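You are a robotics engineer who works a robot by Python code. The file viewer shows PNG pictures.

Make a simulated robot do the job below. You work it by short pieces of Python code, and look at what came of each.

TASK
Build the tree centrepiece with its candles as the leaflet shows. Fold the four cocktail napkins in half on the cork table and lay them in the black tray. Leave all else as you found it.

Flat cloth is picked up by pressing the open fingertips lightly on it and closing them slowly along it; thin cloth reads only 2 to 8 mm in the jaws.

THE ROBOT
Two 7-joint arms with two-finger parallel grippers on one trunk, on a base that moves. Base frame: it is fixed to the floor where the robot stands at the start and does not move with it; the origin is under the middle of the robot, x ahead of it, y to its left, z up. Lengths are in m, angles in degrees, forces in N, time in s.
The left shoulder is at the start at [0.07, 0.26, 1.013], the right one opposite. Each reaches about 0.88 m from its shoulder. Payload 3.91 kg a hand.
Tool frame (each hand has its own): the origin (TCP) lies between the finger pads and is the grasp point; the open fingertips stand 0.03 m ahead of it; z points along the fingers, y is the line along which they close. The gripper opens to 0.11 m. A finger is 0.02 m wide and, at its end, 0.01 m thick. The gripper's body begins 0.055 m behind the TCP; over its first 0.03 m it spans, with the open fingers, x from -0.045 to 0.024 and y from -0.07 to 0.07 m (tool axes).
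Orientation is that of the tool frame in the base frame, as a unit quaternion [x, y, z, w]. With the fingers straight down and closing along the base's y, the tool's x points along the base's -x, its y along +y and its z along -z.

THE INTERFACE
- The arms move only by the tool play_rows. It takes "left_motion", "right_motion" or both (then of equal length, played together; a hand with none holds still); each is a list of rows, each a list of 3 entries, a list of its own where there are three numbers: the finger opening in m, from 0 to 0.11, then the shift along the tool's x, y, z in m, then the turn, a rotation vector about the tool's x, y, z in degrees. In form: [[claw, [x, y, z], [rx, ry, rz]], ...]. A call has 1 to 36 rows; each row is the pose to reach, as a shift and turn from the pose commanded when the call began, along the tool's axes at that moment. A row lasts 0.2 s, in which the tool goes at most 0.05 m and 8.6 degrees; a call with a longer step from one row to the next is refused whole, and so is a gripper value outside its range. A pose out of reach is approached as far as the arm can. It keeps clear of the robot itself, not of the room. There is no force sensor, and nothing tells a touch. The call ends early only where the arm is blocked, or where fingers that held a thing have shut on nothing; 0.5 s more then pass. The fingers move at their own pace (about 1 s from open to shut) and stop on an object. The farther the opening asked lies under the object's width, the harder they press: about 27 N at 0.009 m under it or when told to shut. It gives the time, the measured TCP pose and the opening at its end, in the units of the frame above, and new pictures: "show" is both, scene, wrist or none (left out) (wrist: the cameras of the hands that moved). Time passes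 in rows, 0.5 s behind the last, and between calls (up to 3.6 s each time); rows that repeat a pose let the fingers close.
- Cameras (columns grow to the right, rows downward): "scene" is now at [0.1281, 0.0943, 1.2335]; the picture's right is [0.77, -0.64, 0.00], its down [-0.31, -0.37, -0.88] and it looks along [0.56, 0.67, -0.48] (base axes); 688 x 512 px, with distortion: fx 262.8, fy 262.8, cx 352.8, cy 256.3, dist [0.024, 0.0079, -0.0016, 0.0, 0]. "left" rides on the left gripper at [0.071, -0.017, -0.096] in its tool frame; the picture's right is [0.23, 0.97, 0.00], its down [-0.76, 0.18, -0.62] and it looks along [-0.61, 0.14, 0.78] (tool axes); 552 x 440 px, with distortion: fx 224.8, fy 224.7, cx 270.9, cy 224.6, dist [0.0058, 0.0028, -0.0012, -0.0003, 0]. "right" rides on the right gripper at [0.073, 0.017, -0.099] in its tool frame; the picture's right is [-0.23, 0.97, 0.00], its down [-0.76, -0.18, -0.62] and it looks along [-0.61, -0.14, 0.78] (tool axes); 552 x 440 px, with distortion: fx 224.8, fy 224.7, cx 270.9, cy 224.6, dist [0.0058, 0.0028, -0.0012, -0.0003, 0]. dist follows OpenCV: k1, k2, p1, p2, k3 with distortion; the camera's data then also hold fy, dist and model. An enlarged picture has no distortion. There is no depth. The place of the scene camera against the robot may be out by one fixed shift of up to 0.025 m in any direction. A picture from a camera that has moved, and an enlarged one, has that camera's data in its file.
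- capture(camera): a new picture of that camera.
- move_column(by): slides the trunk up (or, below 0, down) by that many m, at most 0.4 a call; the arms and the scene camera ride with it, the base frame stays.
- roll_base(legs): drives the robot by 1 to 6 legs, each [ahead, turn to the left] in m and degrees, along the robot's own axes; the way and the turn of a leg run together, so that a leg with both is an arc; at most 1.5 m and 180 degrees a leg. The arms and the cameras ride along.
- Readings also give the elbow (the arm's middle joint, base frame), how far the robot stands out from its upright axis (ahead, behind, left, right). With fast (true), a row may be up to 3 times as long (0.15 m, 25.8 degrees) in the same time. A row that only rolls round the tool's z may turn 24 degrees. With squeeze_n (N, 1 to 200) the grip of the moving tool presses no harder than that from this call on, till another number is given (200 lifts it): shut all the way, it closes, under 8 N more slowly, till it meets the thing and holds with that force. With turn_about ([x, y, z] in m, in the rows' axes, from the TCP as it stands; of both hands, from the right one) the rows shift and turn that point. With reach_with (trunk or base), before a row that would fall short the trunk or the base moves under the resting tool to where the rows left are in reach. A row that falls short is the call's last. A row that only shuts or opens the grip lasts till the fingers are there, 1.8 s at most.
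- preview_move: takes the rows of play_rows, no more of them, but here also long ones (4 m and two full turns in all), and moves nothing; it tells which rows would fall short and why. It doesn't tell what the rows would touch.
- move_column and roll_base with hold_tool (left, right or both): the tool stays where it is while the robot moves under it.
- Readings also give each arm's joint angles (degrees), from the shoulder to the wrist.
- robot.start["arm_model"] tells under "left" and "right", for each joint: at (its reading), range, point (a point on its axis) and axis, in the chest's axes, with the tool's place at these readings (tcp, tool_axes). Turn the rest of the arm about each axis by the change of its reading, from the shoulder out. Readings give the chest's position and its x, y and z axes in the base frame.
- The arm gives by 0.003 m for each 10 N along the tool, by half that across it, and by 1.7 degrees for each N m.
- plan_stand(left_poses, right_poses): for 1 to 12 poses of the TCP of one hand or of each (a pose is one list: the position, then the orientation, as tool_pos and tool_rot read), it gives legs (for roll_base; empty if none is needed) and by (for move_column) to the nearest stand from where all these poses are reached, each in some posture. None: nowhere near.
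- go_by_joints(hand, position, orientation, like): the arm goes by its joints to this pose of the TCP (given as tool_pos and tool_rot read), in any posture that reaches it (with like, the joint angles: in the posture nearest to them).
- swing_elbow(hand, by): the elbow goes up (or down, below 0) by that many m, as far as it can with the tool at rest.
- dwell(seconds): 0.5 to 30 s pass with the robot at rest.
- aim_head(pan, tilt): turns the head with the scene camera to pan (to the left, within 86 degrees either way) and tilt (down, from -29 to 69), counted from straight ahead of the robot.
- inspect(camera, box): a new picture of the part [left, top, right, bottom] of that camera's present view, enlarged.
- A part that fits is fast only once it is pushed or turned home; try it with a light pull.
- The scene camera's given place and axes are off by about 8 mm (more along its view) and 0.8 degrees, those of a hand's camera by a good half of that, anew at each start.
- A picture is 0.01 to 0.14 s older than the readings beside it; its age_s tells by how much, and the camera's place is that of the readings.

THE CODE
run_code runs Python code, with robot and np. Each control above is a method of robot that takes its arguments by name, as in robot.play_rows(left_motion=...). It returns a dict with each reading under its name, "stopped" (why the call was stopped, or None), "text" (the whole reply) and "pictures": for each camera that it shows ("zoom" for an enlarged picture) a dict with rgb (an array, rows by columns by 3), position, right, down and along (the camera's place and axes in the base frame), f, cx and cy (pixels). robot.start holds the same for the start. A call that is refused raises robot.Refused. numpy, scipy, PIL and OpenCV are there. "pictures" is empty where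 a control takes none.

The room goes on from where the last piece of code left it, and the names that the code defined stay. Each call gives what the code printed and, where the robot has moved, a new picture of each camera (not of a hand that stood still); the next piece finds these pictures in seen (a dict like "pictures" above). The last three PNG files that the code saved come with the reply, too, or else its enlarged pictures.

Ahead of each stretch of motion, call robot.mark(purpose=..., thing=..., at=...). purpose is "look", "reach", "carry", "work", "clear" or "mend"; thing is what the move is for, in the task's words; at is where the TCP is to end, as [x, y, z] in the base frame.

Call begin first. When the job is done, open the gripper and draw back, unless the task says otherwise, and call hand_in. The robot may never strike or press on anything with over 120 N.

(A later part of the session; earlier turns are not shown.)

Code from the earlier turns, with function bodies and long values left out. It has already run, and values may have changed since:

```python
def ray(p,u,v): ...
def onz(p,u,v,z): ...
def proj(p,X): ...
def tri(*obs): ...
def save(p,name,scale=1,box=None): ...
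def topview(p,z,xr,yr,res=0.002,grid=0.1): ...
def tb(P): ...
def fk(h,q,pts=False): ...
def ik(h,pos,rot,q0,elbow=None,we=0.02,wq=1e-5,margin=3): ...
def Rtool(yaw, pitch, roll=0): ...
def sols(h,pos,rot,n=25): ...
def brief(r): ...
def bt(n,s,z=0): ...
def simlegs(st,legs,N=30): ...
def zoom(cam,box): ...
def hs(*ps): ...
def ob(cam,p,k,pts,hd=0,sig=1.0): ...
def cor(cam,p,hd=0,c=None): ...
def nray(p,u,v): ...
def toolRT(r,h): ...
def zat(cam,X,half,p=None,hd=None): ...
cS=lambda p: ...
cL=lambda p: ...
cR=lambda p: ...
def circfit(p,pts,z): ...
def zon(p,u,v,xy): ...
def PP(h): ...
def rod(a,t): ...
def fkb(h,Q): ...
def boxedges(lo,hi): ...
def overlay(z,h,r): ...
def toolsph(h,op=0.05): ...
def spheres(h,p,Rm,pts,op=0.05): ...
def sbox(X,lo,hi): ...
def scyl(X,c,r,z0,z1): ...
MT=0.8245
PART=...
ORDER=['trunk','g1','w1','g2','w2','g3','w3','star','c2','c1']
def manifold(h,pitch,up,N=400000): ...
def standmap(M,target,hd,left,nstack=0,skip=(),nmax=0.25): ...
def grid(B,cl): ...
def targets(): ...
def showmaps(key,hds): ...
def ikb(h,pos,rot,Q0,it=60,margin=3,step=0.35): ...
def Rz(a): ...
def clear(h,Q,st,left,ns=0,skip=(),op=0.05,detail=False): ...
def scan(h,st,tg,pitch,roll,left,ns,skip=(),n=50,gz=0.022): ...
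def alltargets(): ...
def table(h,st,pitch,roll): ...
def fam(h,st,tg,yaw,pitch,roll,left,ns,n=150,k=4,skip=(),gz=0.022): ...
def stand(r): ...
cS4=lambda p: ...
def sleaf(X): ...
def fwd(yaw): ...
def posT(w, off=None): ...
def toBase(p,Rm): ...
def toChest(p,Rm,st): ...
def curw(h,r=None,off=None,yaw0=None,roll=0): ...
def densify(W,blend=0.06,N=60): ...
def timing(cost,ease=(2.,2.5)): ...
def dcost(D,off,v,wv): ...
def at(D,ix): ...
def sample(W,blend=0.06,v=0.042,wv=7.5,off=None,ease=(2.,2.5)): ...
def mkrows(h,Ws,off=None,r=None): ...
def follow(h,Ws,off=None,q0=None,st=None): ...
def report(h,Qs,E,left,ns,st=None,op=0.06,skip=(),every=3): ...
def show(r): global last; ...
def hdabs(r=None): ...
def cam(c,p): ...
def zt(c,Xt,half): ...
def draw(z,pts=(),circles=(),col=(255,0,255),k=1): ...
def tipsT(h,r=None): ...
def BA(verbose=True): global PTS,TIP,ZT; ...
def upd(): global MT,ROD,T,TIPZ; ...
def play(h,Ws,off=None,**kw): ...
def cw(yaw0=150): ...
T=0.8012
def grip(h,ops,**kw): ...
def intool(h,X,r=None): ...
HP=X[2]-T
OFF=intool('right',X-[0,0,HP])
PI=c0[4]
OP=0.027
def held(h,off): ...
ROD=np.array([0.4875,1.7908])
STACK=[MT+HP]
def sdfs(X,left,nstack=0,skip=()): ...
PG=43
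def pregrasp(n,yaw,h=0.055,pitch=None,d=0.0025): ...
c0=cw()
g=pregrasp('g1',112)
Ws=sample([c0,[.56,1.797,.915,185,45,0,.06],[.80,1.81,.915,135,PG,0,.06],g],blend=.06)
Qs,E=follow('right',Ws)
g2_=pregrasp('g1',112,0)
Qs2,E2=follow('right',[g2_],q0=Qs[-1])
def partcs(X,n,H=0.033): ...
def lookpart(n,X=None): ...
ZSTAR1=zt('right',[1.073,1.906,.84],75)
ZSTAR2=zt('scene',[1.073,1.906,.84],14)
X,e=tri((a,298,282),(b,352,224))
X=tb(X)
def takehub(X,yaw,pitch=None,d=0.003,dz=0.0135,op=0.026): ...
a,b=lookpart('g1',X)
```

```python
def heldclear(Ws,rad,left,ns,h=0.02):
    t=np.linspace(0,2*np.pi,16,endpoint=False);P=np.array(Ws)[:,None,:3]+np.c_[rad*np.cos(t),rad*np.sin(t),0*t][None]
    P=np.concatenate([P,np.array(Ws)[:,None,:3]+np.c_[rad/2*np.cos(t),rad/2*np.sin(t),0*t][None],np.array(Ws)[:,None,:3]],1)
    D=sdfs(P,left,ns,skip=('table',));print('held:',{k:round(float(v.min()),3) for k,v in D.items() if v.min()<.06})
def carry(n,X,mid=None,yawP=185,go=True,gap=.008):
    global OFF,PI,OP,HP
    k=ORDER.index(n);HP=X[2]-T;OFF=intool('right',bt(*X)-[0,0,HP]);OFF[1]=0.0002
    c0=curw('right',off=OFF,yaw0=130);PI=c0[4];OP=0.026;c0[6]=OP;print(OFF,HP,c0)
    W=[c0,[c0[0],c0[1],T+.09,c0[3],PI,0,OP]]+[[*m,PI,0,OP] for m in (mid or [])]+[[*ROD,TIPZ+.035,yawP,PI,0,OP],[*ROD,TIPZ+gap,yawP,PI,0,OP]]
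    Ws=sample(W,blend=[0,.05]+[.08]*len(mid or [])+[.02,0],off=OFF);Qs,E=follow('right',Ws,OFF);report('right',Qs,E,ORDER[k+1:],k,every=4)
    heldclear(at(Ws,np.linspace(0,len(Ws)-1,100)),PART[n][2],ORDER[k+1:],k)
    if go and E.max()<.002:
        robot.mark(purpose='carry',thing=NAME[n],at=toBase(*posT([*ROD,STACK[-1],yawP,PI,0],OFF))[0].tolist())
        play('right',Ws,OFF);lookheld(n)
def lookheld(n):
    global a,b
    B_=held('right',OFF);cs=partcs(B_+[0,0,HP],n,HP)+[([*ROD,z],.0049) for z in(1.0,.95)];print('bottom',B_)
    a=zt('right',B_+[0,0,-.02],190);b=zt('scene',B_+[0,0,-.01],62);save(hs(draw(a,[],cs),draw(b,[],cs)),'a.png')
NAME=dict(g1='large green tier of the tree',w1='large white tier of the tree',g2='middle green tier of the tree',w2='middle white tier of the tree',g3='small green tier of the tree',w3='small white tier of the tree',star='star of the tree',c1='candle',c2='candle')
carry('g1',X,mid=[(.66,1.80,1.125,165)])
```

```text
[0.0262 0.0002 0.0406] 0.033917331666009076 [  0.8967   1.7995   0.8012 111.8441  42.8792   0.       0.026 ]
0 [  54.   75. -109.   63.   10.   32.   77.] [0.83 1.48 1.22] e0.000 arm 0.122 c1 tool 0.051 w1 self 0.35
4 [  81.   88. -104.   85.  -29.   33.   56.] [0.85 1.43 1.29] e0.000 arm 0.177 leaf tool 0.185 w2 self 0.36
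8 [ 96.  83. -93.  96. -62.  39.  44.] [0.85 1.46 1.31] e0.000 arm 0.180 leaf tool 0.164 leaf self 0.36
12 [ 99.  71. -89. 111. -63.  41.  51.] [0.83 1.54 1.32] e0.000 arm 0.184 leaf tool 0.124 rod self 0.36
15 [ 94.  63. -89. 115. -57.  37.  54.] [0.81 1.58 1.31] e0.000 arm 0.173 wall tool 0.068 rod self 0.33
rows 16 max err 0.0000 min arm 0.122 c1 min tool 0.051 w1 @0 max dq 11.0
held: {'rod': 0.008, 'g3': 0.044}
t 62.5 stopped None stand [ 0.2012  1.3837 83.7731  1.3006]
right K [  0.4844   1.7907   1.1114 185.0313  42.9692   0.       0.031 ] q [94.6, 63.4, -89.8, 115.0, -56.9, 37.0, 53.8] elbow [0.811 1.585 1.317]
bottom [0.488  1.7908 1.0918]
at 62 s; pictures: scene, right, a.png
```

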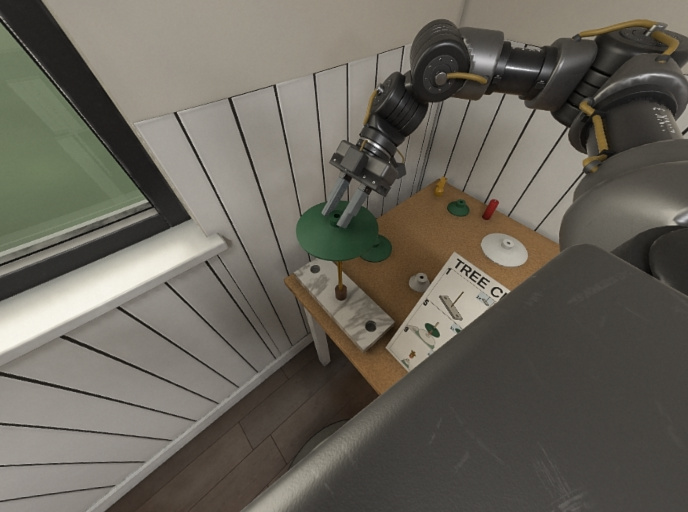

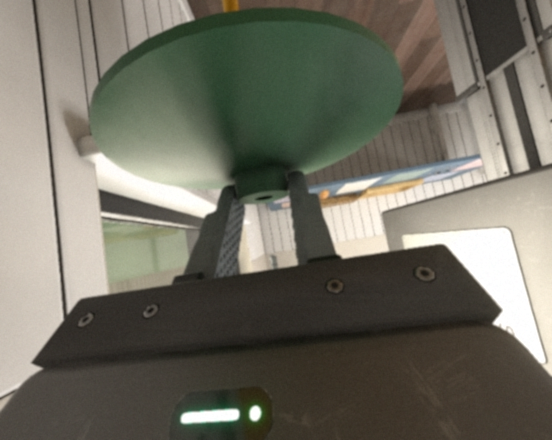

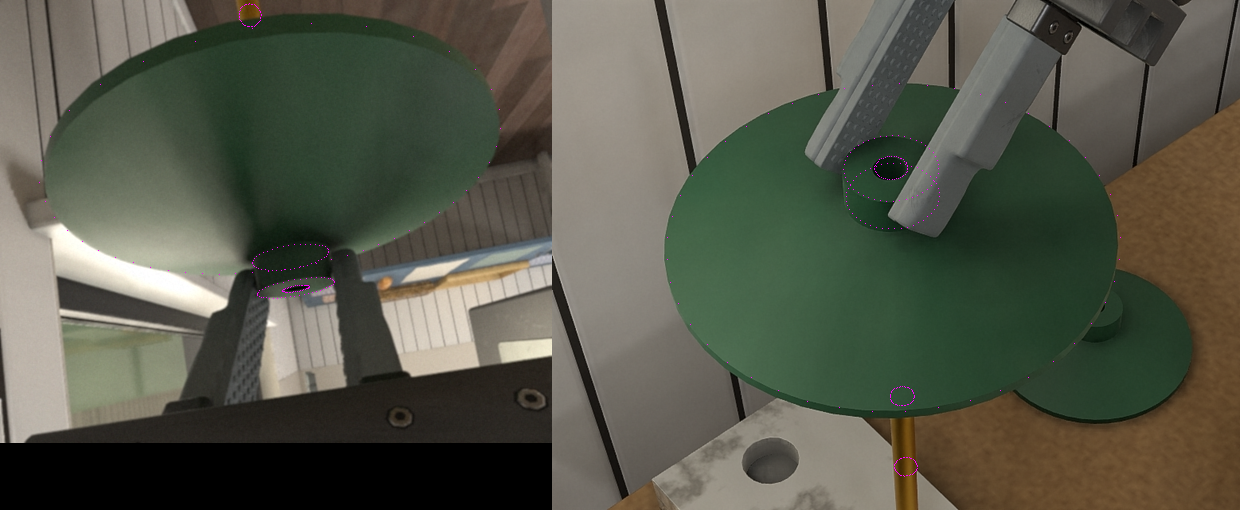

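```python
def enter(n,yawP=185,dxy=(0,0),depth=.045):
    zs=[TIPZ+.002,TIPZ-.005,TIPZ-.015,TIPZ-.03,TIPZ-.045];zs=[z for z in zs if z>TIPZ-depth+.001]+[TIPZ-depth]
    play('right',[[*(ROD+dxy),z,yawP,PI,0,OP] for z in zs],OFF);lookheld(n)
enter('g1')
```

```text
t 63.9 stopped None stand [ 0.2018  1.3835 83.7787  1.3004]
right K [  0.4848   1.7903   1.058  185.0313  42.9692   0.       0.031 ] q [89.5, 62.9, -94.0, 113.6, -52.6, 32.8, 49.1] elbow [0.811 1.589 1.297]
bottom [0.4884 1.7903 1.0384]
at 64 s; pictures: scene, right, a.png
```

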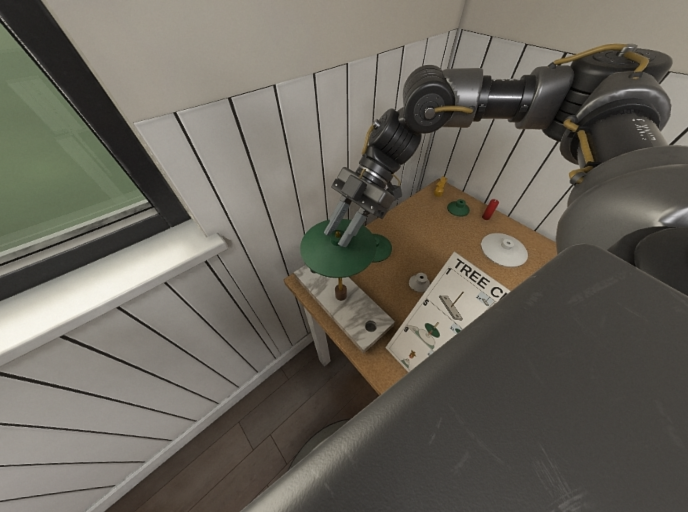

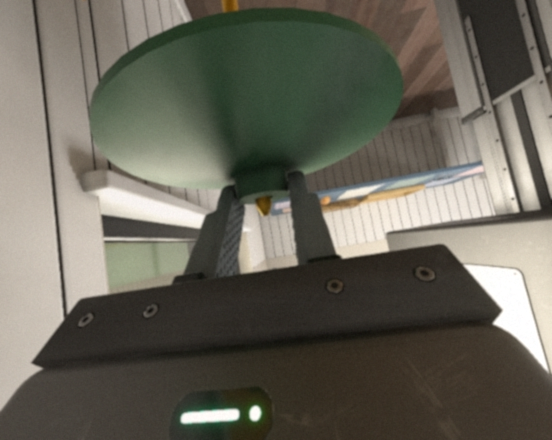

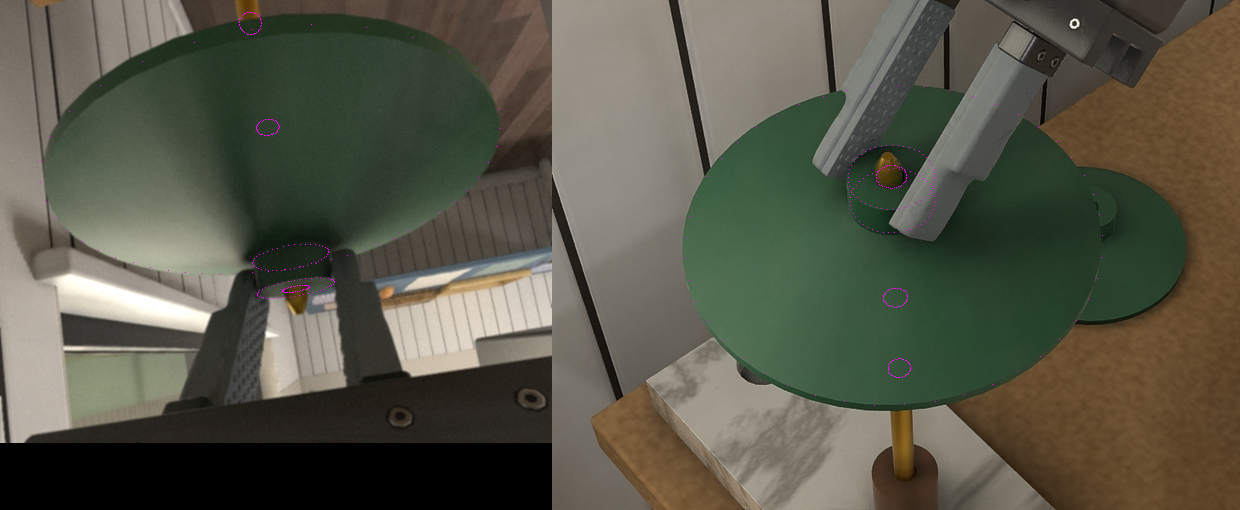

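```python
def slide(n,yawP=185,dxy=(0,0),op=.06):
    global a,b
    c0=curw('right',off=OFF,yaw0=150);c0[6]=OP;k=ORDER.index(n)
    Ws=list(sample([c0,[*(ROD+dxy),STACK[-1]+.0005,yawP,PI,0,OP]],v=0.028,off=OFF,ease=(1.5,4)));Qs,E=follow('right',Ws,OFF);report('right',Qs,E,ORDER[k+1:],k,every=0)
    Ws+=[Ws[-1],[*Ws[-1][:6],op]];play('right',Ws,OFF);STACK.append(STACK[-1]+HP)
    X=np.array([*ROD,STACK[-1]]);cs=partcs(X,n,HP);print('stack top',STACK[-1])
    a=zt('right',X-[0,0,.01],100);b=zt('scene',X-[0,0,.03],55);save(hs(draw(a,[],cs),draw(b,[[*ROD,TIPZ],tb(PTS['hL']),tb(PTS['hR'])],cs)),'a.png')
slide('g1')
for yaw in (40,55,75,100):
    c0=cw();g=pregrasp('w1',yaw)
    Ws=sample([c0,[.56,1.797,.95,185,PG,0,.06],[.84,1.76,.95,130,PG,0,.06],g,pregrasp('w1',yaw,0)],blend=[0,.06,.08,0,0]);Qs,E=follow('right',Ws);print(yaw);report('right',Qs,E,ORDER[3:],2,every=0)
```

```text
8 [  71.   56. -102.   99.  -40.   26.   32.] [0.79 1.62 1.22] e0.000 arm 0.093 rod tool 0.017 rod self 0.33
rows 9 max err 0.0000 min arm 0.093 rod min tool 0.017 rod @8 max dq 3.0
t 66.7 stopped None stand [ 0.2018  1.3834 83.7856  1.3001]
right K [  0.4831   1.7916   0.8828 185.0693  42.7279   0.       0.0597] q [70.5, 55.5, -101.6, 98.5, -39.9, 26.5, 31.9] elbow [0.785 1.615 1.214]
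stack top 0.8963980320006029
40
24 [  64.   88. -142.   88.   24.  -30.  125.] [0.84 1.4  1.27] e0.000 arm 0.098 tray tool 0.029 tray self 0.36
rows 25 max err 0.0000 min arm 0.098 tray min tool 0.029 tray @24 max dq 7.0
55
22 [  60.   87. -145.   81.   36.  -16.  117.] [0.84 1.4  1.26] e0.000 arm 0.096 tray tool 0.011 tray self 0.36
rows 23 max err 0.0000 min arm 0.096 tray min tool 0.011 tray @22 max dq 9.0
75
19 [  47.   82. -145.   64.   52.    1.  117.] [0.84 1.42 1.23] e0.000 arm 0.096 tray tool 0.009 tray self 0.35
rows 20 max err 0.0000 min arm 0.096 tray min tool 0.009 tray @19 max dq 16.0
100
18 [ -0.  68. -83.  21.  61.  46. 118.] [0.81 1.39 1.13] e0.000 arm 0.082 leaf tool 0.009 tray self 0.33
rows 19 max err 0.0000 min arm 0.082 leaf min tool 0.009 tray @18 max dq 37.0
at 67 s; pictures: scene, right, a.png
```

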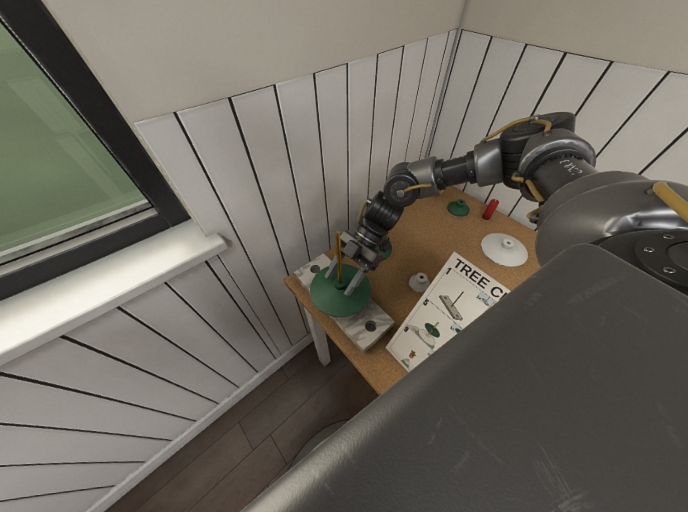

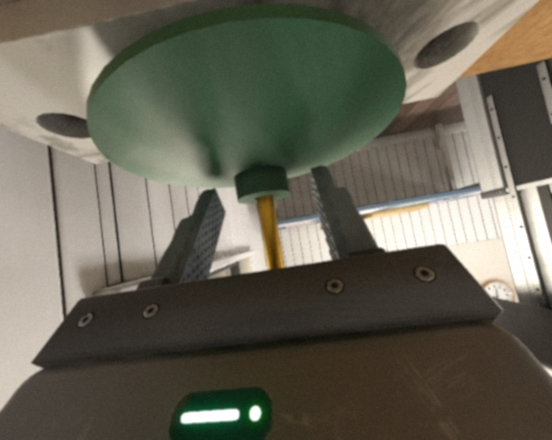

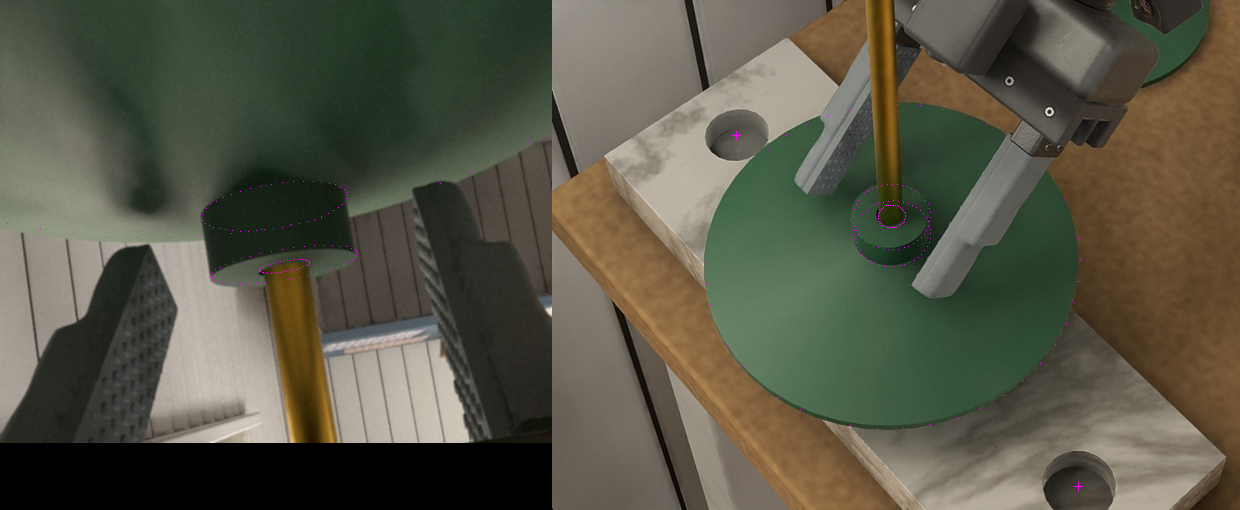

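```python
def reach(n,yaw,mids,pitch=None,go=True,h=.055):
    global a,b
    k=ORDER.index(n);pitch=PG if pitch is None else pitch;c0=cw();c0[6]=.06;g=pregrasp(n,yaw,h,pitch);g0=pregrasp(n,yaw,0,pitch)
    back=c0.copy();back[:3]+=-fwd(c0[3])*.075+[0,0,.055]
    Ws=sample([c0,back]+[[*m,pitch,0,.06] for m in mids]+[g],blend=.07);Qs,E=follow('right',list(Ws)+[g0]);report('right',Qs[:-1],E[:-1],ORDER[k:],k,every=4);report('right',Qs[-1:],E[-1:],ORDER[k+1:],k,every=0)
    t=robot.preview_move(right_motion=mkrows('right',list(Ws)+[g0]))['text'];print(t)
    if go and 'every row' in t:
        robot.mark(purpose='reach',thing=NAME[n],at=toBase(*posT(g0))[0].tolist());play('right',Ws);a,b=lookpart(n,np.array([*PART[n][:2],T+.034]))
reach('w1',70,[(.86,1.72,.95,115)],pitch=46)
```

```text
0 [  72.   57. -102.   98.  -42.   29.   31.] [0.79 1.61 1.22] e0.000 arm 0.107 rod tool 0.031 rod self 0.34
4 [  76.   75. -100.   98.  -43.   34.   34.] [0.84 1.5  1.26] e0.000 arm 0.142 leaf tool 0.092 leaf self 0.36
8 [  71.   92. -100.   97.  -28.   30.   49.] [0.85 1.4  1.29] e0.000 arm 0.179 leaf tool 0.119 leaf self 0.36
12 [  70.  101. -108.   93.  -12.   22.   67.] [0.84 1.34 1.3 ] e0.000 arm 0.186 leaf tool 0.144 w2 self 0.35
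16 [  73.  102. -130.   86.   11.   11.   89.] [0.83 1.32 1.3 ] e0.000 arm 0.173 tray tool 0.086 tray self 0.35
18 [  75.  101. -137.   83.   16.    7.   96.] [0.83 1.33 1.29] e0.000 arm 0.159 tray tool 0.072 tray self 0.35
rows 19 max err 0.0000 min arm 0.107 rod min tool 0.031 rod @0 max dq 6.0
0 [  56.   86. -145.   71.   40.    1.  113.] [0.84 1.41 1.25] e0.000 arm 0.104 tray tool 0.017 tray self 0.36
rows 1 max err 0.0000 min arm 0.104 tray min tool 0.017 tray @0 max dq 0
every row is in reach
t 70.9 stopped None stand [ 0.2017  1.3836 83.7787  1.2994]
right K [ 1.0094  1.5927  0.8748 70.0629 46.3377  0.      0.0597] q [69.6, 100.3, -134.3, 82.7, 18.1, 6.7, 97.7] elbow [0.836 1.334 1.295]
at 71 s; pictures: scene, right, a.png
```

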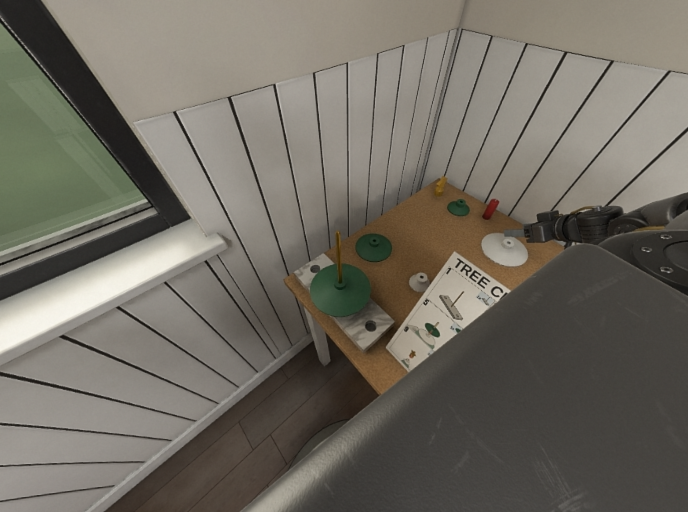

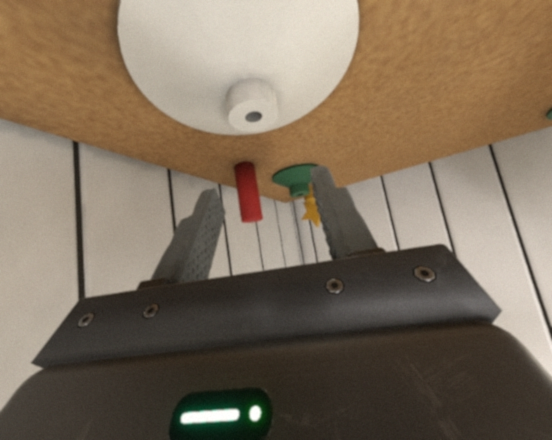

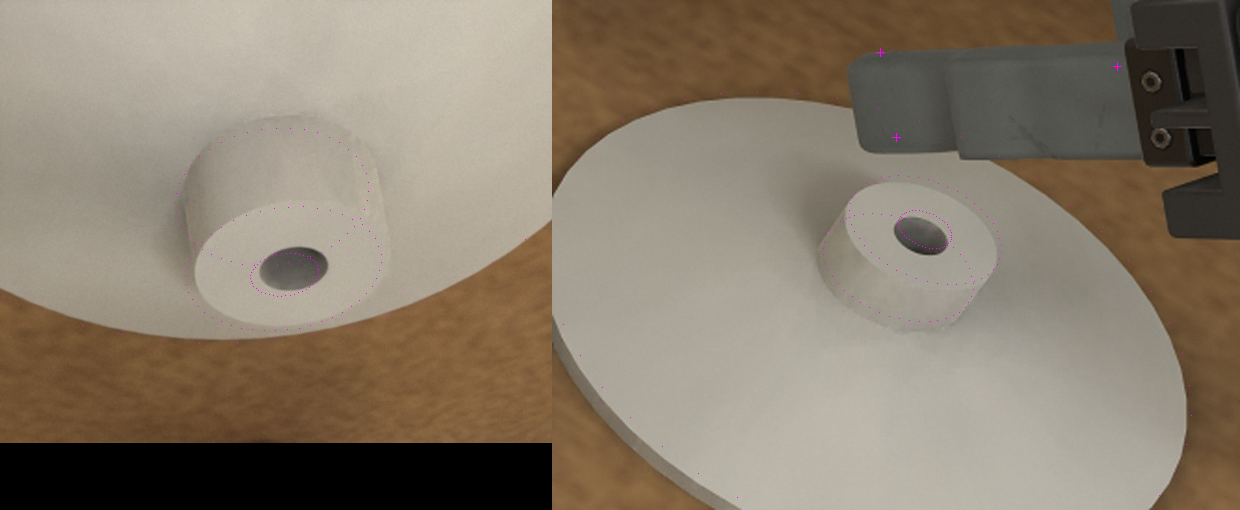

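```python
ZC1a=zt('right',[1.093,1.71,.84],50);ZC1b=zt('scene',[1.093,1.71,.84],16)
X,e=tri((a,294,268),(b,921-552,236));X=tb(X);print(X,e);PART['w1']=(*X[:2],.07)
r=takehub(X,70,46)
a,b=lookpart('w1',X);save(hs(ZC1a,ZC1b),'b.png')
```

```text
[1.006  1.5906 0.8351] [0.00013143693354073527, 0.0001314369335406105]
t 73.4 stopped None stand [ 0.2016  1.3834 83.7787  1.2999]
right K [ 1.0071  1.5941  0.8212 70.0909 45.6128  0.      0.0312] q [57.4, 86.0, -146.6, 71.9, 41.1, 0.0, 112.8] elbow [0.845 1.406 1.255]
at 73 s; pictures: scene, right, a.png, b.png
```

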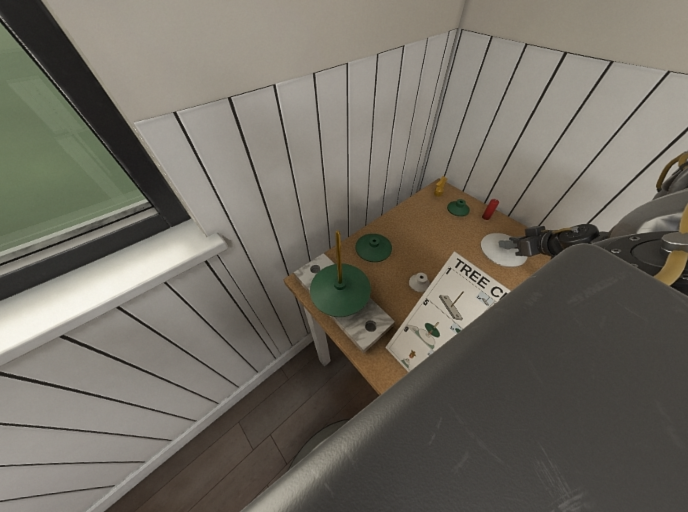

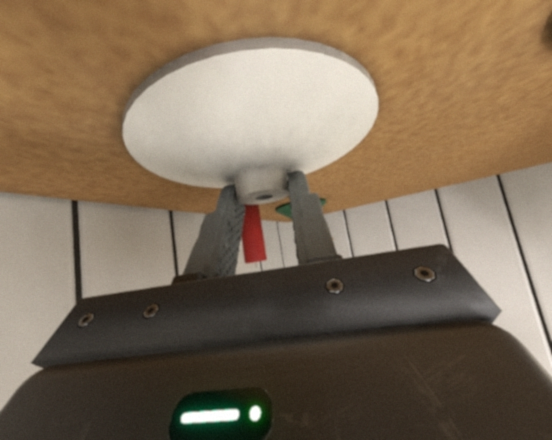

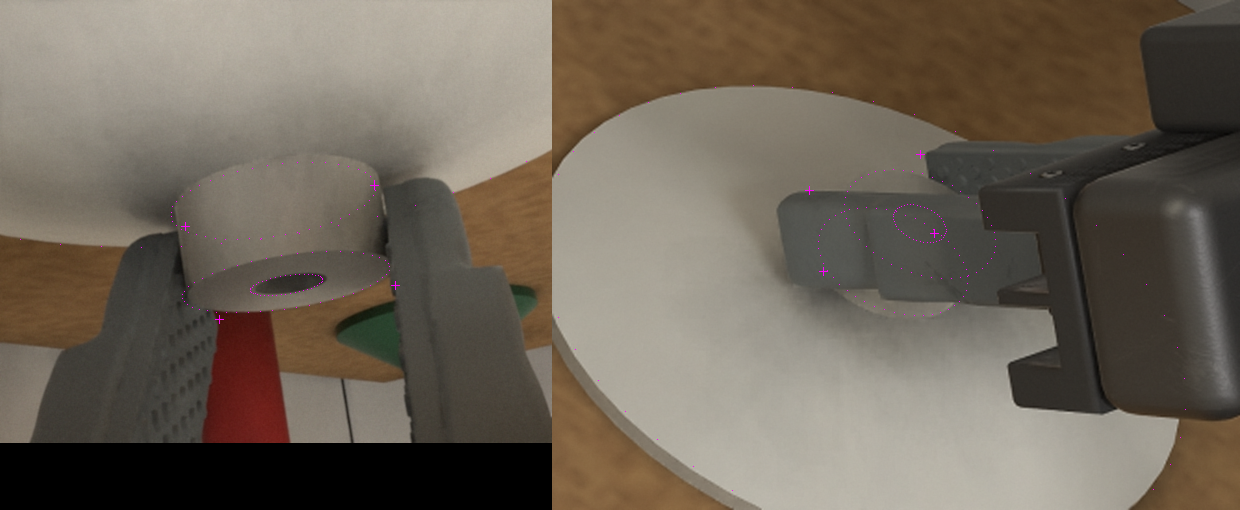

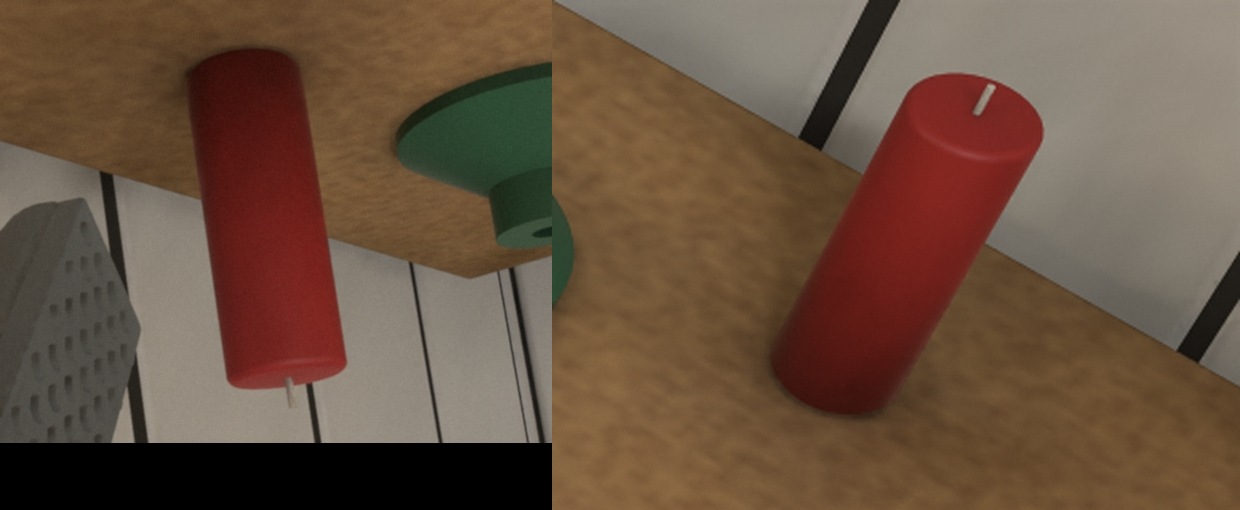

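```python
print('c1 wick foot',tb(tri((ZC1a,289,378),(ZC1b,977-552,114))[0]))
def carry(n,X,mid=None,yawP=185,go=True,gap=.008):
    global OFF,PI,OP,HP
    k=ORDER.index(n);HP=X[2]-T;OFF=intool('right',bt(*X)-[0,0,HP]);OFF[1]=0.0002
    c0=curw('right',off=OFF,yaw0=130);PI=c0[4];OP=0.026;c0[6]=OP;print(OFF,HP,c0)
    W=[c0,[c0[0],c0[1],T+.09,c0[3],PI,0,OP]]+[[*m,PI,0,OP] for m in (mid or [])]+[[*ROD,TIPZ+.035,yawP,PI,0,OP],[*ROD,TIPZ+gap,yawP,PI,0,OP]]
    Ws=sample(W,blend=[0,.05]+[.08]*len(mid or [])+[.02,0],off=OFF);Qs,E=follow('right',Ws,OFF);report('right',Qs,E,ORDER[k+1:],k,every=4)
    heldclear(at(Ws,np.linspace(0,len(Ws)-1,100)),PART[n][2],ORDER[k+1:],k)
    t=robot.preview_move(right_motion=mkrows('right',Ws,OFF))['text'];print(t)
    if go and E.max()<.002 and 'every row' in t:
        robot.mark(purpose='carry',thing=NAME[n],at=toBase(*posT([*ROD,STACK[-1],yawP,PI,0],OFF))[0].tolist())
        play('right',Ws,OFF);lookheld(n)
carry('w1',X,mid=[(.87,1.72,1.0,105),(.65,1.79,1.125,160)])
```

```text
c1 wick foot [1.0952 1.7106 0.876 ]
[0.026  0.0002 0.0416] 0.033934288180209604 [ 1.0058  1.5907  0.8012 70.0909 45.6128  0.      0.026 ]
0 [  62.   91. -144.   76.   35.    3.  108.] [0.84 1.38 1.27] e0.000 arm 0.120 tray tool 0.033 tray self 0.36
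4 [  62.  108. -106.   96.   -2.   11.   84.] [0.83 1.3  1.33] e0.000 arm 0.196 leaf tool 0.156 tray self 0.34
8 [ 60. 104. -80. 104. -28.  21.  71.] [0.83 1.33 1.34] e0.000 arm 0.193 leaf tool 0.172 leaf self 0.35
12 [ 63.  93. -59. 108. -57.  30.  59.] [0.85 1.4  1.31] e0.000 arm 0.181 leaf tool 0.146 leaf self 0.36
16 [ 74.  72. -52. 110. -79.  35.  52.] [0.83 1.53 1.28] e0.000 arm 0.169 leaf tool 0.147 rod self 0.36
20 [ 73.  58. -55. 114. -79.  31.  52.] [0.8  1.6  1.25] e0.000 arm 0.154 leaf tool 0.069 rod self 0.33
rows 21 max err 0.0000 min arm 0.120 tray min tool 0.033 tray @0 max dq 13.0
held: {'rod': 0.008, 'tray': 0.051, 'w2': 0.059}
every row is in reach
t 78.1 stopped None stand [ 0.202   1.3834 83.7731  1.2993]
right K [  0.4849   1.7923   1.1129 184.9481  45.2727   0.       0.0312] q [82.1, 60.9, -69.0, 114.7, -70.4, 33.7, 52.9] elbow [0.805 1.598 1.281]
bottom [0.4884 1.7923 1.0929]
at 78 s; pictures: scene, right, a.png
```

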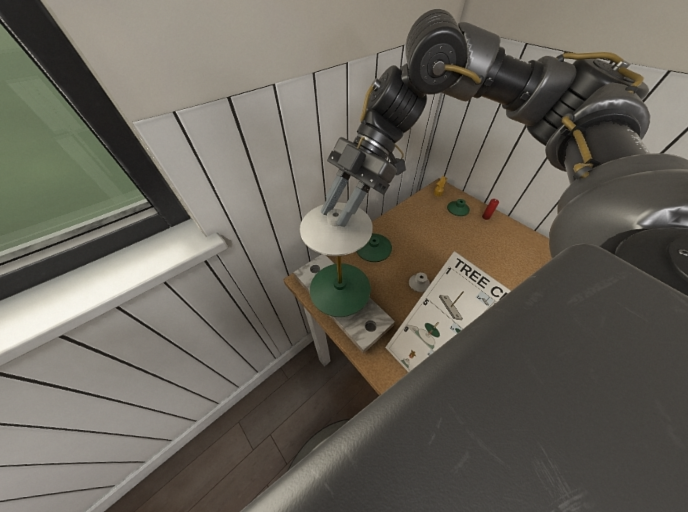

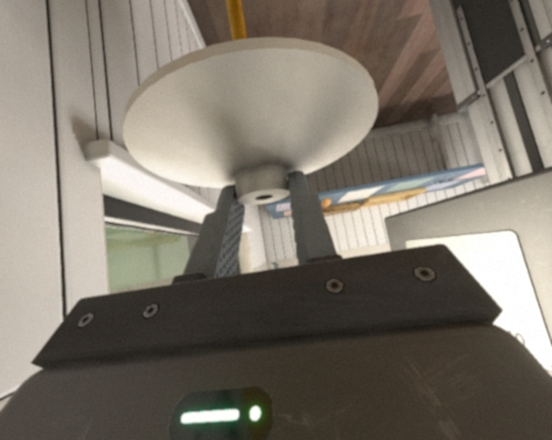

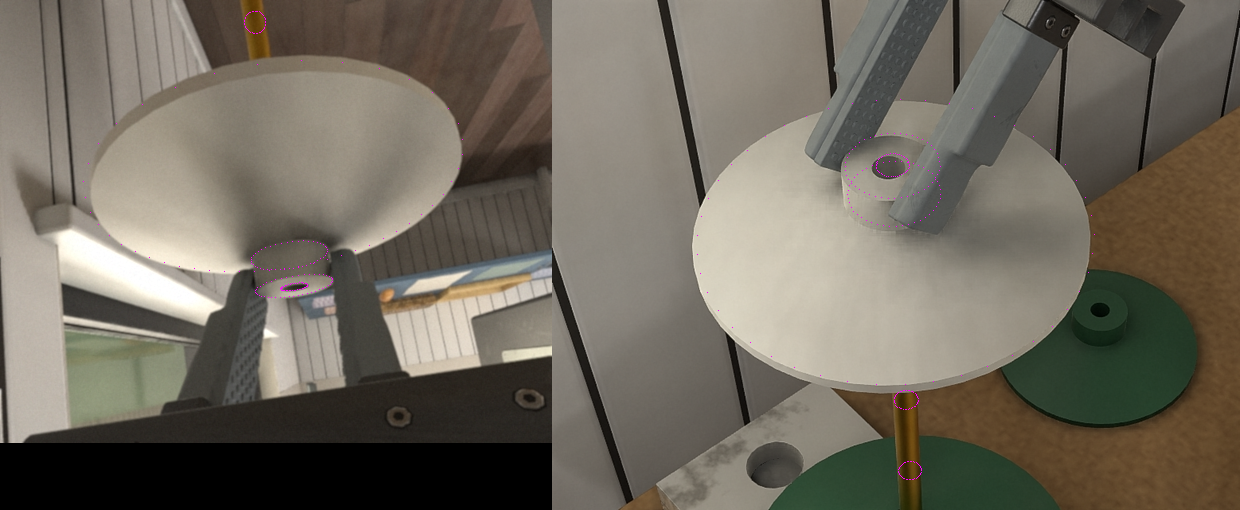

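```python
def thread(n,yawP=185,dxy=(0,0),op=.06):
    global a,b
    k=ORDER.index(n);xy=ROD+dxy;ze=STACK[-1]+.0005
    zs=[z for z in (TIPZ+.002,TIPZ-.005,TIPZ-.015,TIPZ-.03) if z>ze+.006]
    Ws=[[*xy,z,yawP,PI,0,OP] for z in zs];Ws+=list(sample([Ws[-1],[*xy,ze,yawP,PI,0,OP]],v=0.028,off=OFF,ease=(0,4)))
    Qs,E=follow('right',Ws,OFF);report('right',Qs,E,ORDER[k+1:],k,every=0)
    Ws+=[Ws[-1],[*Ws[-1][:6],op]];play('right',Ws,OFF);STACK.append(STACK[-1]+HP)
    X=np.array([*ROD,STACK[-1]]);cs=partcs(X,n,HP);print('stack top',STACK[-1])
    a=zt('right',X-[0,0,.01],100);b=zt('scene',X-[0,0,.03],65);save(hs(draw(a,[],cs),draw(b,[[*ROD,TIPZ],tb(PTS['hL']),tb(PTS['hR'])],cs)),'a.png')
thread('w1')
reach('g2',140,[],go=False)
```

```text
11 [ 62.  57. -79. 103. -57.  21.  33.] [0.79 1.6  1.2 ] e0.000 arm 0.085 rod tool 0.013 rod self 0.33
rows 12 max err 0.0000 min arm 0.085 rod min tool 0.013 rod @7 max dq 3.0
t 81.5 stopped None stand [ 0.2016  1.3835 83.7787  1.3007]
right K [  0.4842   1.7915   0.9173 184.8873  45.7237   0.       0.0597] q [61.6, 56.9, -79.0, 103.0, -57.0, 20.3, 32.4] elbow [0.789 1.597 1.196]
stack top 0.9303323201808125
0 [ 63.  58. -79. 102. -58.  22.  32.] [0.79 1.59 1.2 ] e0.000 arm 0.098 rod tool 0.025 rod self 0.34
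4 [ 62.  67. -77.  91. -55.  29.  32.] [0.82 1.55 1.22] e0.000 arm 0.143 leaf tool 0.093 st_w1 self 0.35
8 [ 49.  68. -72.  82. -36.  24.  45.] [0.82 1.52 1.2 ] e0.000 arm 0.129 leaf tool 0.079 g2 self 0.35
9 [ 48.  68. -72.  81. -34.  23.  46.] [0.82 1.52 1.19] e0.000 arm 0.127 leaf tool 0.077 g2 self 0.35
rows 10 max err 0.0000 min arm 0.098 rod min tool 0.025 rod @0 max dq 5.0
0 [ 44.  63. -74.  73. -30.  26.  42.] [0.8  1.54 1.16] e0.000 arm 0.102 leaf tool 0.036 table self 0.34
rows 1 max err 0.0000 min arm 0.102 leaf min tool 0.036 table @0 max dq 0
every row is in reach
at 82 s; pictures: scene, right, a.png
```

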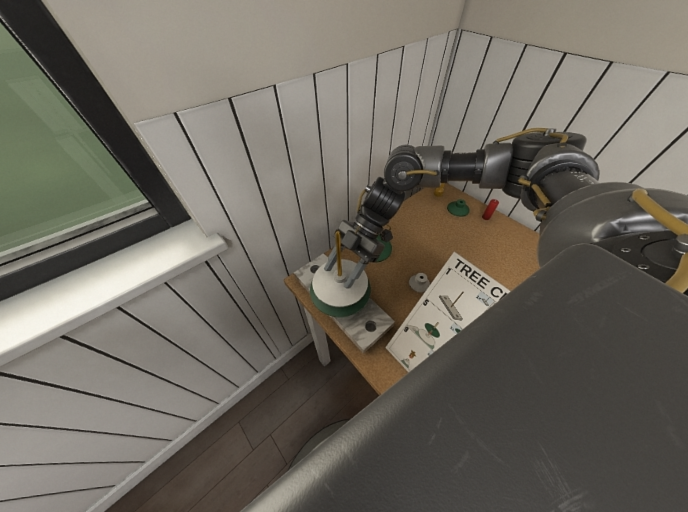

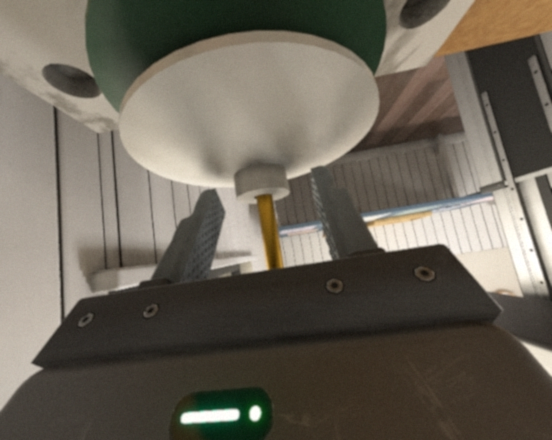

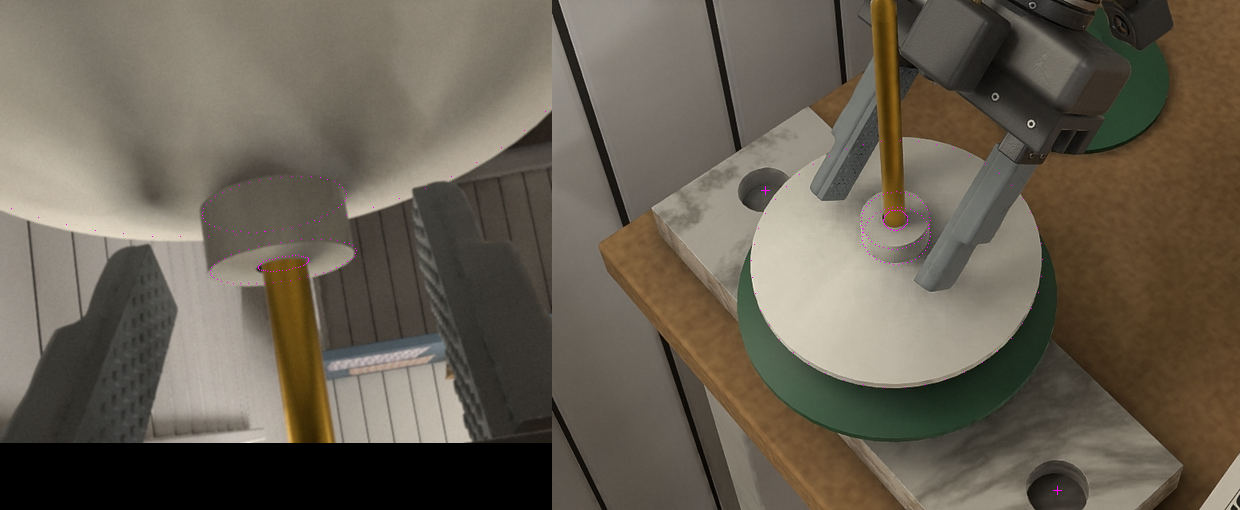

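```python
reach('g2',145,[])
```

```text
0 [ 63.  58. -79. 102. -59.  22.  32.] [0.79 1.59 1.2 ] e0.000 arm 0.099 rod tool 0.026 rod self 0.34
4 [ 61.  66. -77.  88. -55.  30.  30.] [0.82 1.55 1.22] e0.000 arm 0.142 leaf tool 0.094 st_w1 self 0.35
8 [ 51.  66. -73.  77. -39.  28.  40.] [0.81 1.53 1.19] e0.000 arm 0.125 leaf tool 0.077 g2 self 0.35
rows 9 max err 0.0000 min arm 0.099 rod min tool 0.026 rod @0 max dq 5.0
0 [ 47.  61. -75.  68. -35.  31.  36.] [0.8  1.55 1.16] e0.000 arm 0.099 leaf tool 0.036 table self 0.34
rows 1 max err 0.0000 min arm 0.099 leaf min tool 0.036 table @0 max dq 0
every row is in reach
t 83.8 stopped None stand [ 0.2016  1.3833 83.7787  1.3007]
right K [  0.6894   1.8734   0.8761 144.7764  43.0939   0.       0.0597] q [49.4, 65.9, -70.7, 77.1, -40.0, 27.0, 39.6] elbow [0.815 1.532 1.19 ]
at 84 s; pictures: scene, right, a.png
```

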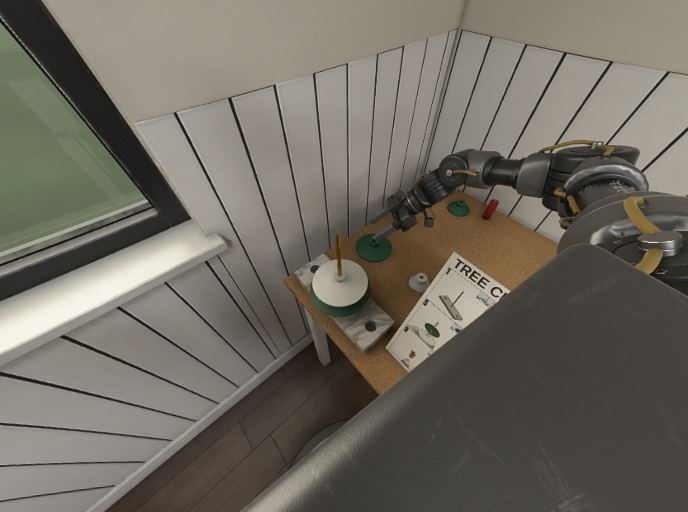

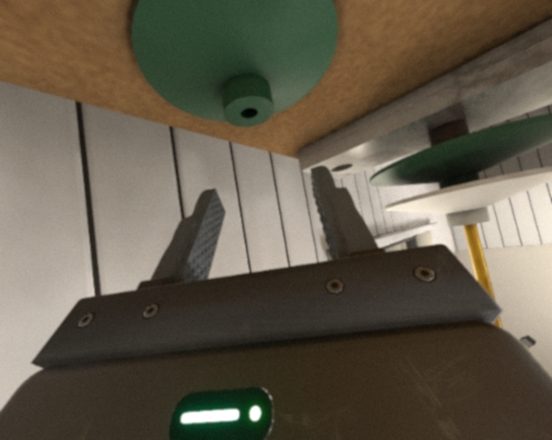

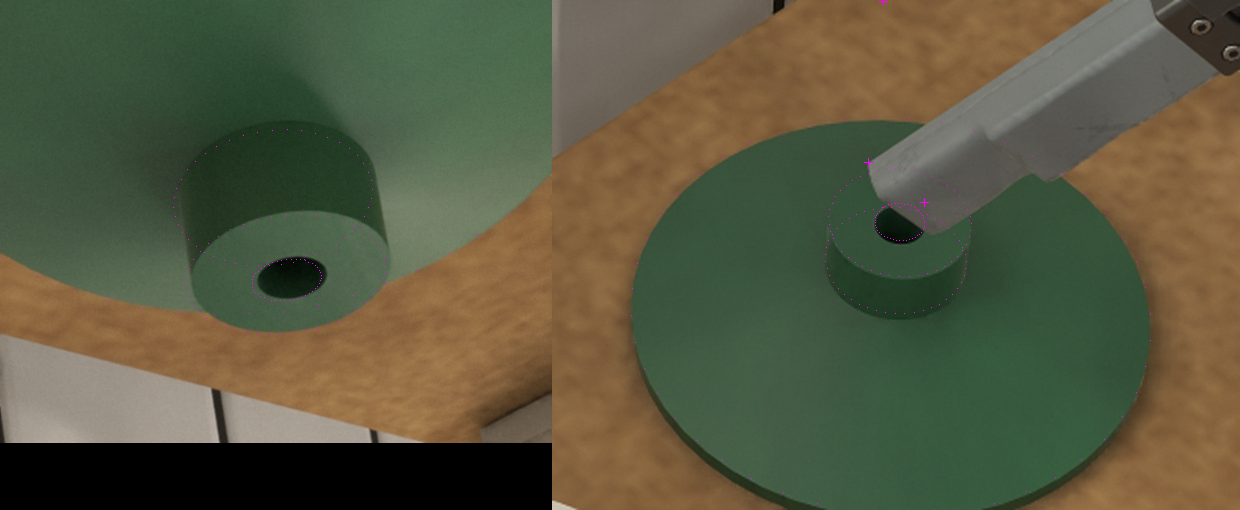

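```python
X,e=tri((a,292,277),(b,899-552,225));X=tb(X);print(X,e);PART['g2']=(*X[:2],.06)
r=takehub(X,145)
if abs(r['right_opening']-.031)<.002:carry('g2',X,mid=[(.63,1.85,1.125,170)])
```

```text
[0.6909 1.8719 0.8349] [0.00011838718005266453, 0.00011838718005304328]
t 86.1 stopped None stand [ 0.2016  1.3835 83.7787  1.3002]
right K [  0.6887   1.8739   0.8208 145.2588  43.0243   0.       0.0307] q [47.2, 60.8, -75.1, 68.4, -35.1, 30.3, 35.9] elbow [0.799 1.549 1.163]
[0.0258 0.0002 0.041 ] 0.033677153780499625 [  0.691    1.872    0.8012 145.2588  43.0243   0.       0.026 ]
0 [ 48.  62. -75.  71. -36.  30.  37.] [0.8  1.54 1.17] e0.000 arm 0.107 leaf tool 0.052 table self 0.34
4 [ 64.  71. -71.  87. -55.  30.  41.] [0.83 1.53 1.24] e0.000 arm 0.152 leaf tool 0.120 wall self 0.36
8 [ 84.  67. -69.  92. -79.  38.  38.] [0.82 1.56 1.29] e0.000 arm 0.158 wall tool 0.129 wall self 0.36
12 [ 80.  61. -65. 114. -71.  36.  52.] [0.81 1.59 1.28] e0.000 arm 0.168 leaf tool 0.080 rod self 0.33
13 [ 78.  62. -66. 114. -70.  34.  51.] [0.81 1.59 1.27] e0.000 arm 0.165 leaf tool 0.069 rod self 0.33
rows 14 max err 0.0000 min arm 0.107 leaf min tool 0.052 table @0 max dq 7.0
held: {'rod': 0.008}
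every row is in reach
t 89.4 stopped None stand [ 0.202   1.3832 83.7731  1.298 ]
right K [  0.4856   1.7906   1.1106 184.907   43.138    0.       0.0307] q [86.9, 63.0, -78.1, 114.8, -63.1, 35.8, 52.9] elbow [0.811 1.588 1.294]
bottom [0.4886 1.7907 1.091 ]
at 89 s; pictures: scene, right, a.png
```

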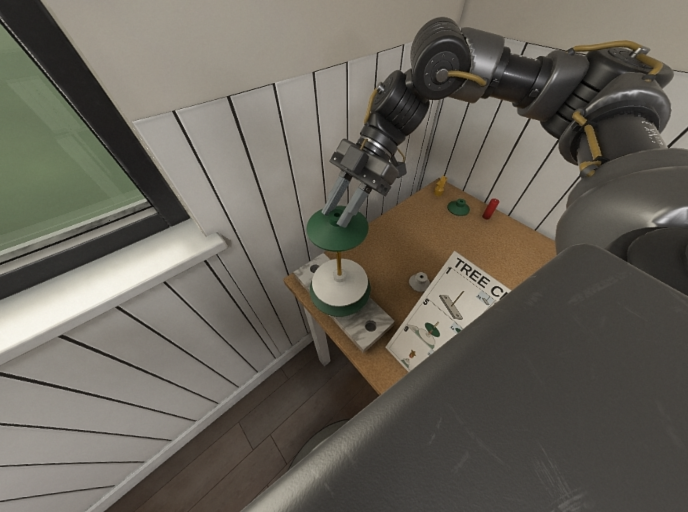

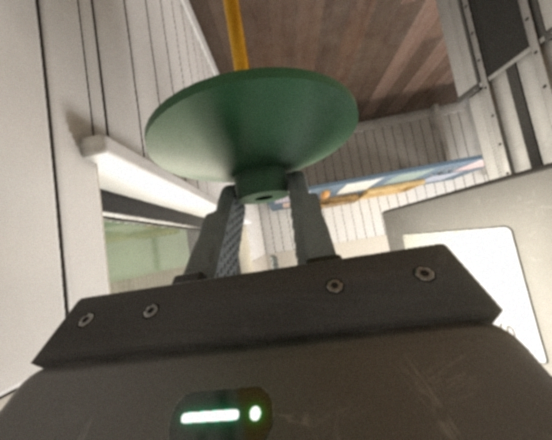

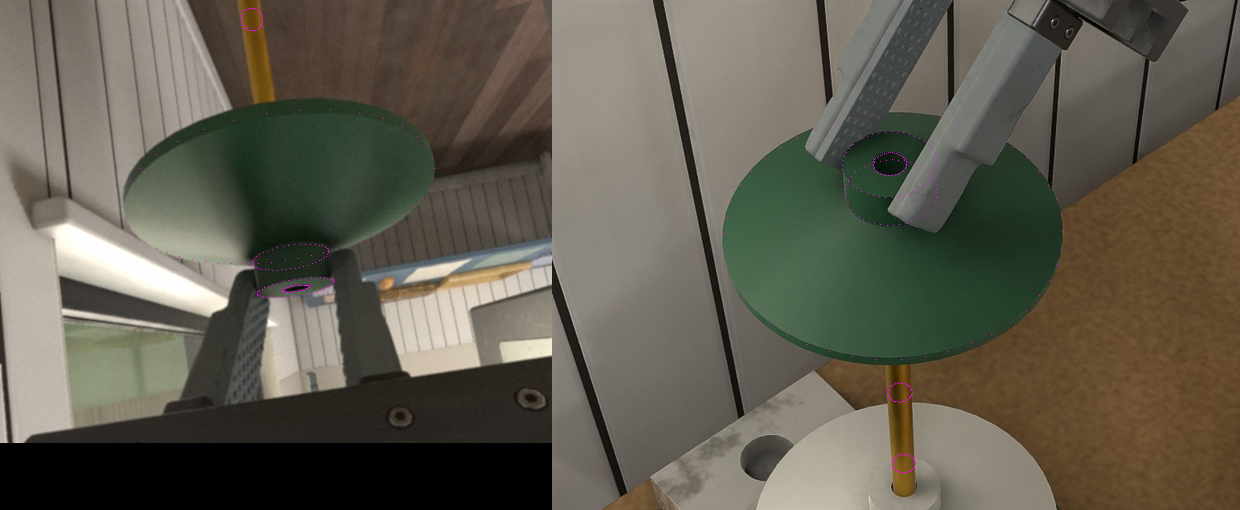

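```python
thread('g2')
for yaw in (150,160,170):
    print(yaw);reach('w2',yaw,[(.80,1.74,.98,170)],pitch=46,go=False)
```

```text
9 [ 70.  59. -87. 106. -52.  26.  37.] [0.8  1.6  1.23] e0.000 arm 0.095 rod tool 0.018 rod self 0.33
rows 10 max err 0.0000 min arm 0.095 rod min tool 0.018 rod @7 max dq 3.0
t 92.3 stopped None stand [ 0.2016  1.3835 83.7856  1.298 ]
right K [  0.4831   1.7899   0.9512 184.8386  42.8028   0.       0.0597] q [68.6, 59.4, -84.6, 105.9, -53.5, 25.6, 36.6] elbow [0.798 1.595 1.221]
stack top 0.9640094739613121
150
0 [ 70.  61. -84. 105. -55.  28.  36.] [0.8  1.59 1.23] e0.000 arm 0.110 rod tool 0.031 rod self 0.34
4 [ 78.  72. -88.  92. -68.  41.  18.] [0.83 1.53 1.27] e0.000 arm 0.167 leaf tool 0.107 leaf self 0.36
8 [ 79.  78. -96.  68. -76.  48.  -5.] [0.84 1.49 1.27] e0.000 arm 0.170 leaf tool 0.156 c2 self 0.36
12 [  59.   95. -108.   83.  -27.   50.   21.] [0.84 1.38 1.29] e0.000 arm 0.174 tray tool 0.082 w2 self 0.35
13 [  59.   95. -112.   83.  -21.   50.   23.] [0.84 1.37 1.29] e0.000 arm 0.163 tray tool 0.075 tray self 0.35
rows 14 max err 0.0000 min arm 0.110 rod min tool 0.031 rod @0 max dq 15.0
0 [  53.   87. -121.   76.    1.   52.   33.] [0.84 1.41 1.26] e0.000 arm 0.110 tray tool 0.024 tray self 0.36
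rows 1 max err 0.0000 min arm 0.110 tray min tool 0.024 tray @0 max dq 0
every row is in reach
160
0 [ 70.  61. -84. 105. -55.  28.  36.] [0.8  1.59 1.23] e0.000 arm 0.110 rod tool 0.031 rod self 0.34
4 [ 78.  72. -88.  92. -68.  41.  18.] [0.83 1.53 1.27] e0.000 arm 0.167 leaf tool 0.107 leaf self 0.36
8 [ 79.  77. -97.  67. -78.  49.  -7.] [0.84 1.5  1.27] e0.000 arm 0.170 leaf tool 0.156 c2 self 0.36
12 [  59.   91. -104.   77.  -43.   53.    5.] [0.85 1.4  1.28] e0.000 arm 0.176 leaf tool 0.082 w2 self 0.36
13 [  57.   91. -106.   77.  -38.   54.    7.] [0.85 1.4  1.28] e0.000 arm 0.169 tray tool 0.078 w2 self 0.36
rows 14 max err 0.0000 min arm 0.110 rod min tool 0.031 rod @0 max dq 11.0
0 [  50.   85. -111.   71.  -19.   57.   15.] [0.84 1.43 1.25] e0.000 arm 0.117 tray tool 0.037 tray self 0.36
rows 1 max err 0.0000 min arm 0.117 tray min tool 0.037 tray @0 max dq 0
every row is in reach
170
0 [ 70.  61. -84. 105. -55.  28.  36.] [0.8  1.59 1.23] e0.000 arm 0.110 rod tool 0.030 rod self 0.34
4 [ 78.  72. -88.  92. -68.  41.  18.] [0.83 1.53 1.27] e0.000 arm 0.167 leaf tool 0.107 leaf self 0.36
8 [ 80.  76. -98.  65. -80.  49. -10.] [0.84 1.5  1.27] e0.000 arm 0.170 leaf tool 0.157 c2 self 0.36
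12 [  62.   85. -103.   69.  -60.   55.  -13.] [0.85 1.44 1.26] e0.000 arm 0.167 leaf tool 0.082 w2 self 0.36
13 [  60.   86. -104.   69.  -57.   56.  -13.] [0.85 1.43 1.26] e0.000 arm 0.167 leaf tool 0.078 w2 self 0.36
rows 14 max err 0.0000 min arm 0.110 rod min tool 0.030 rod @0 max dq 8.0
0 [  51.   80. -106.   63.  -43.   59.   -8.] [0.84 1.45 1.23] e0.000 arm 0.127 tray tool 0.044 table self 0.36
rows 1 max err 0.0000 min arm 0.127 tray min tool 0.044 table @0 max dq 0
every row is in reach
at 92 s; pictures: scene, right, a.png
```

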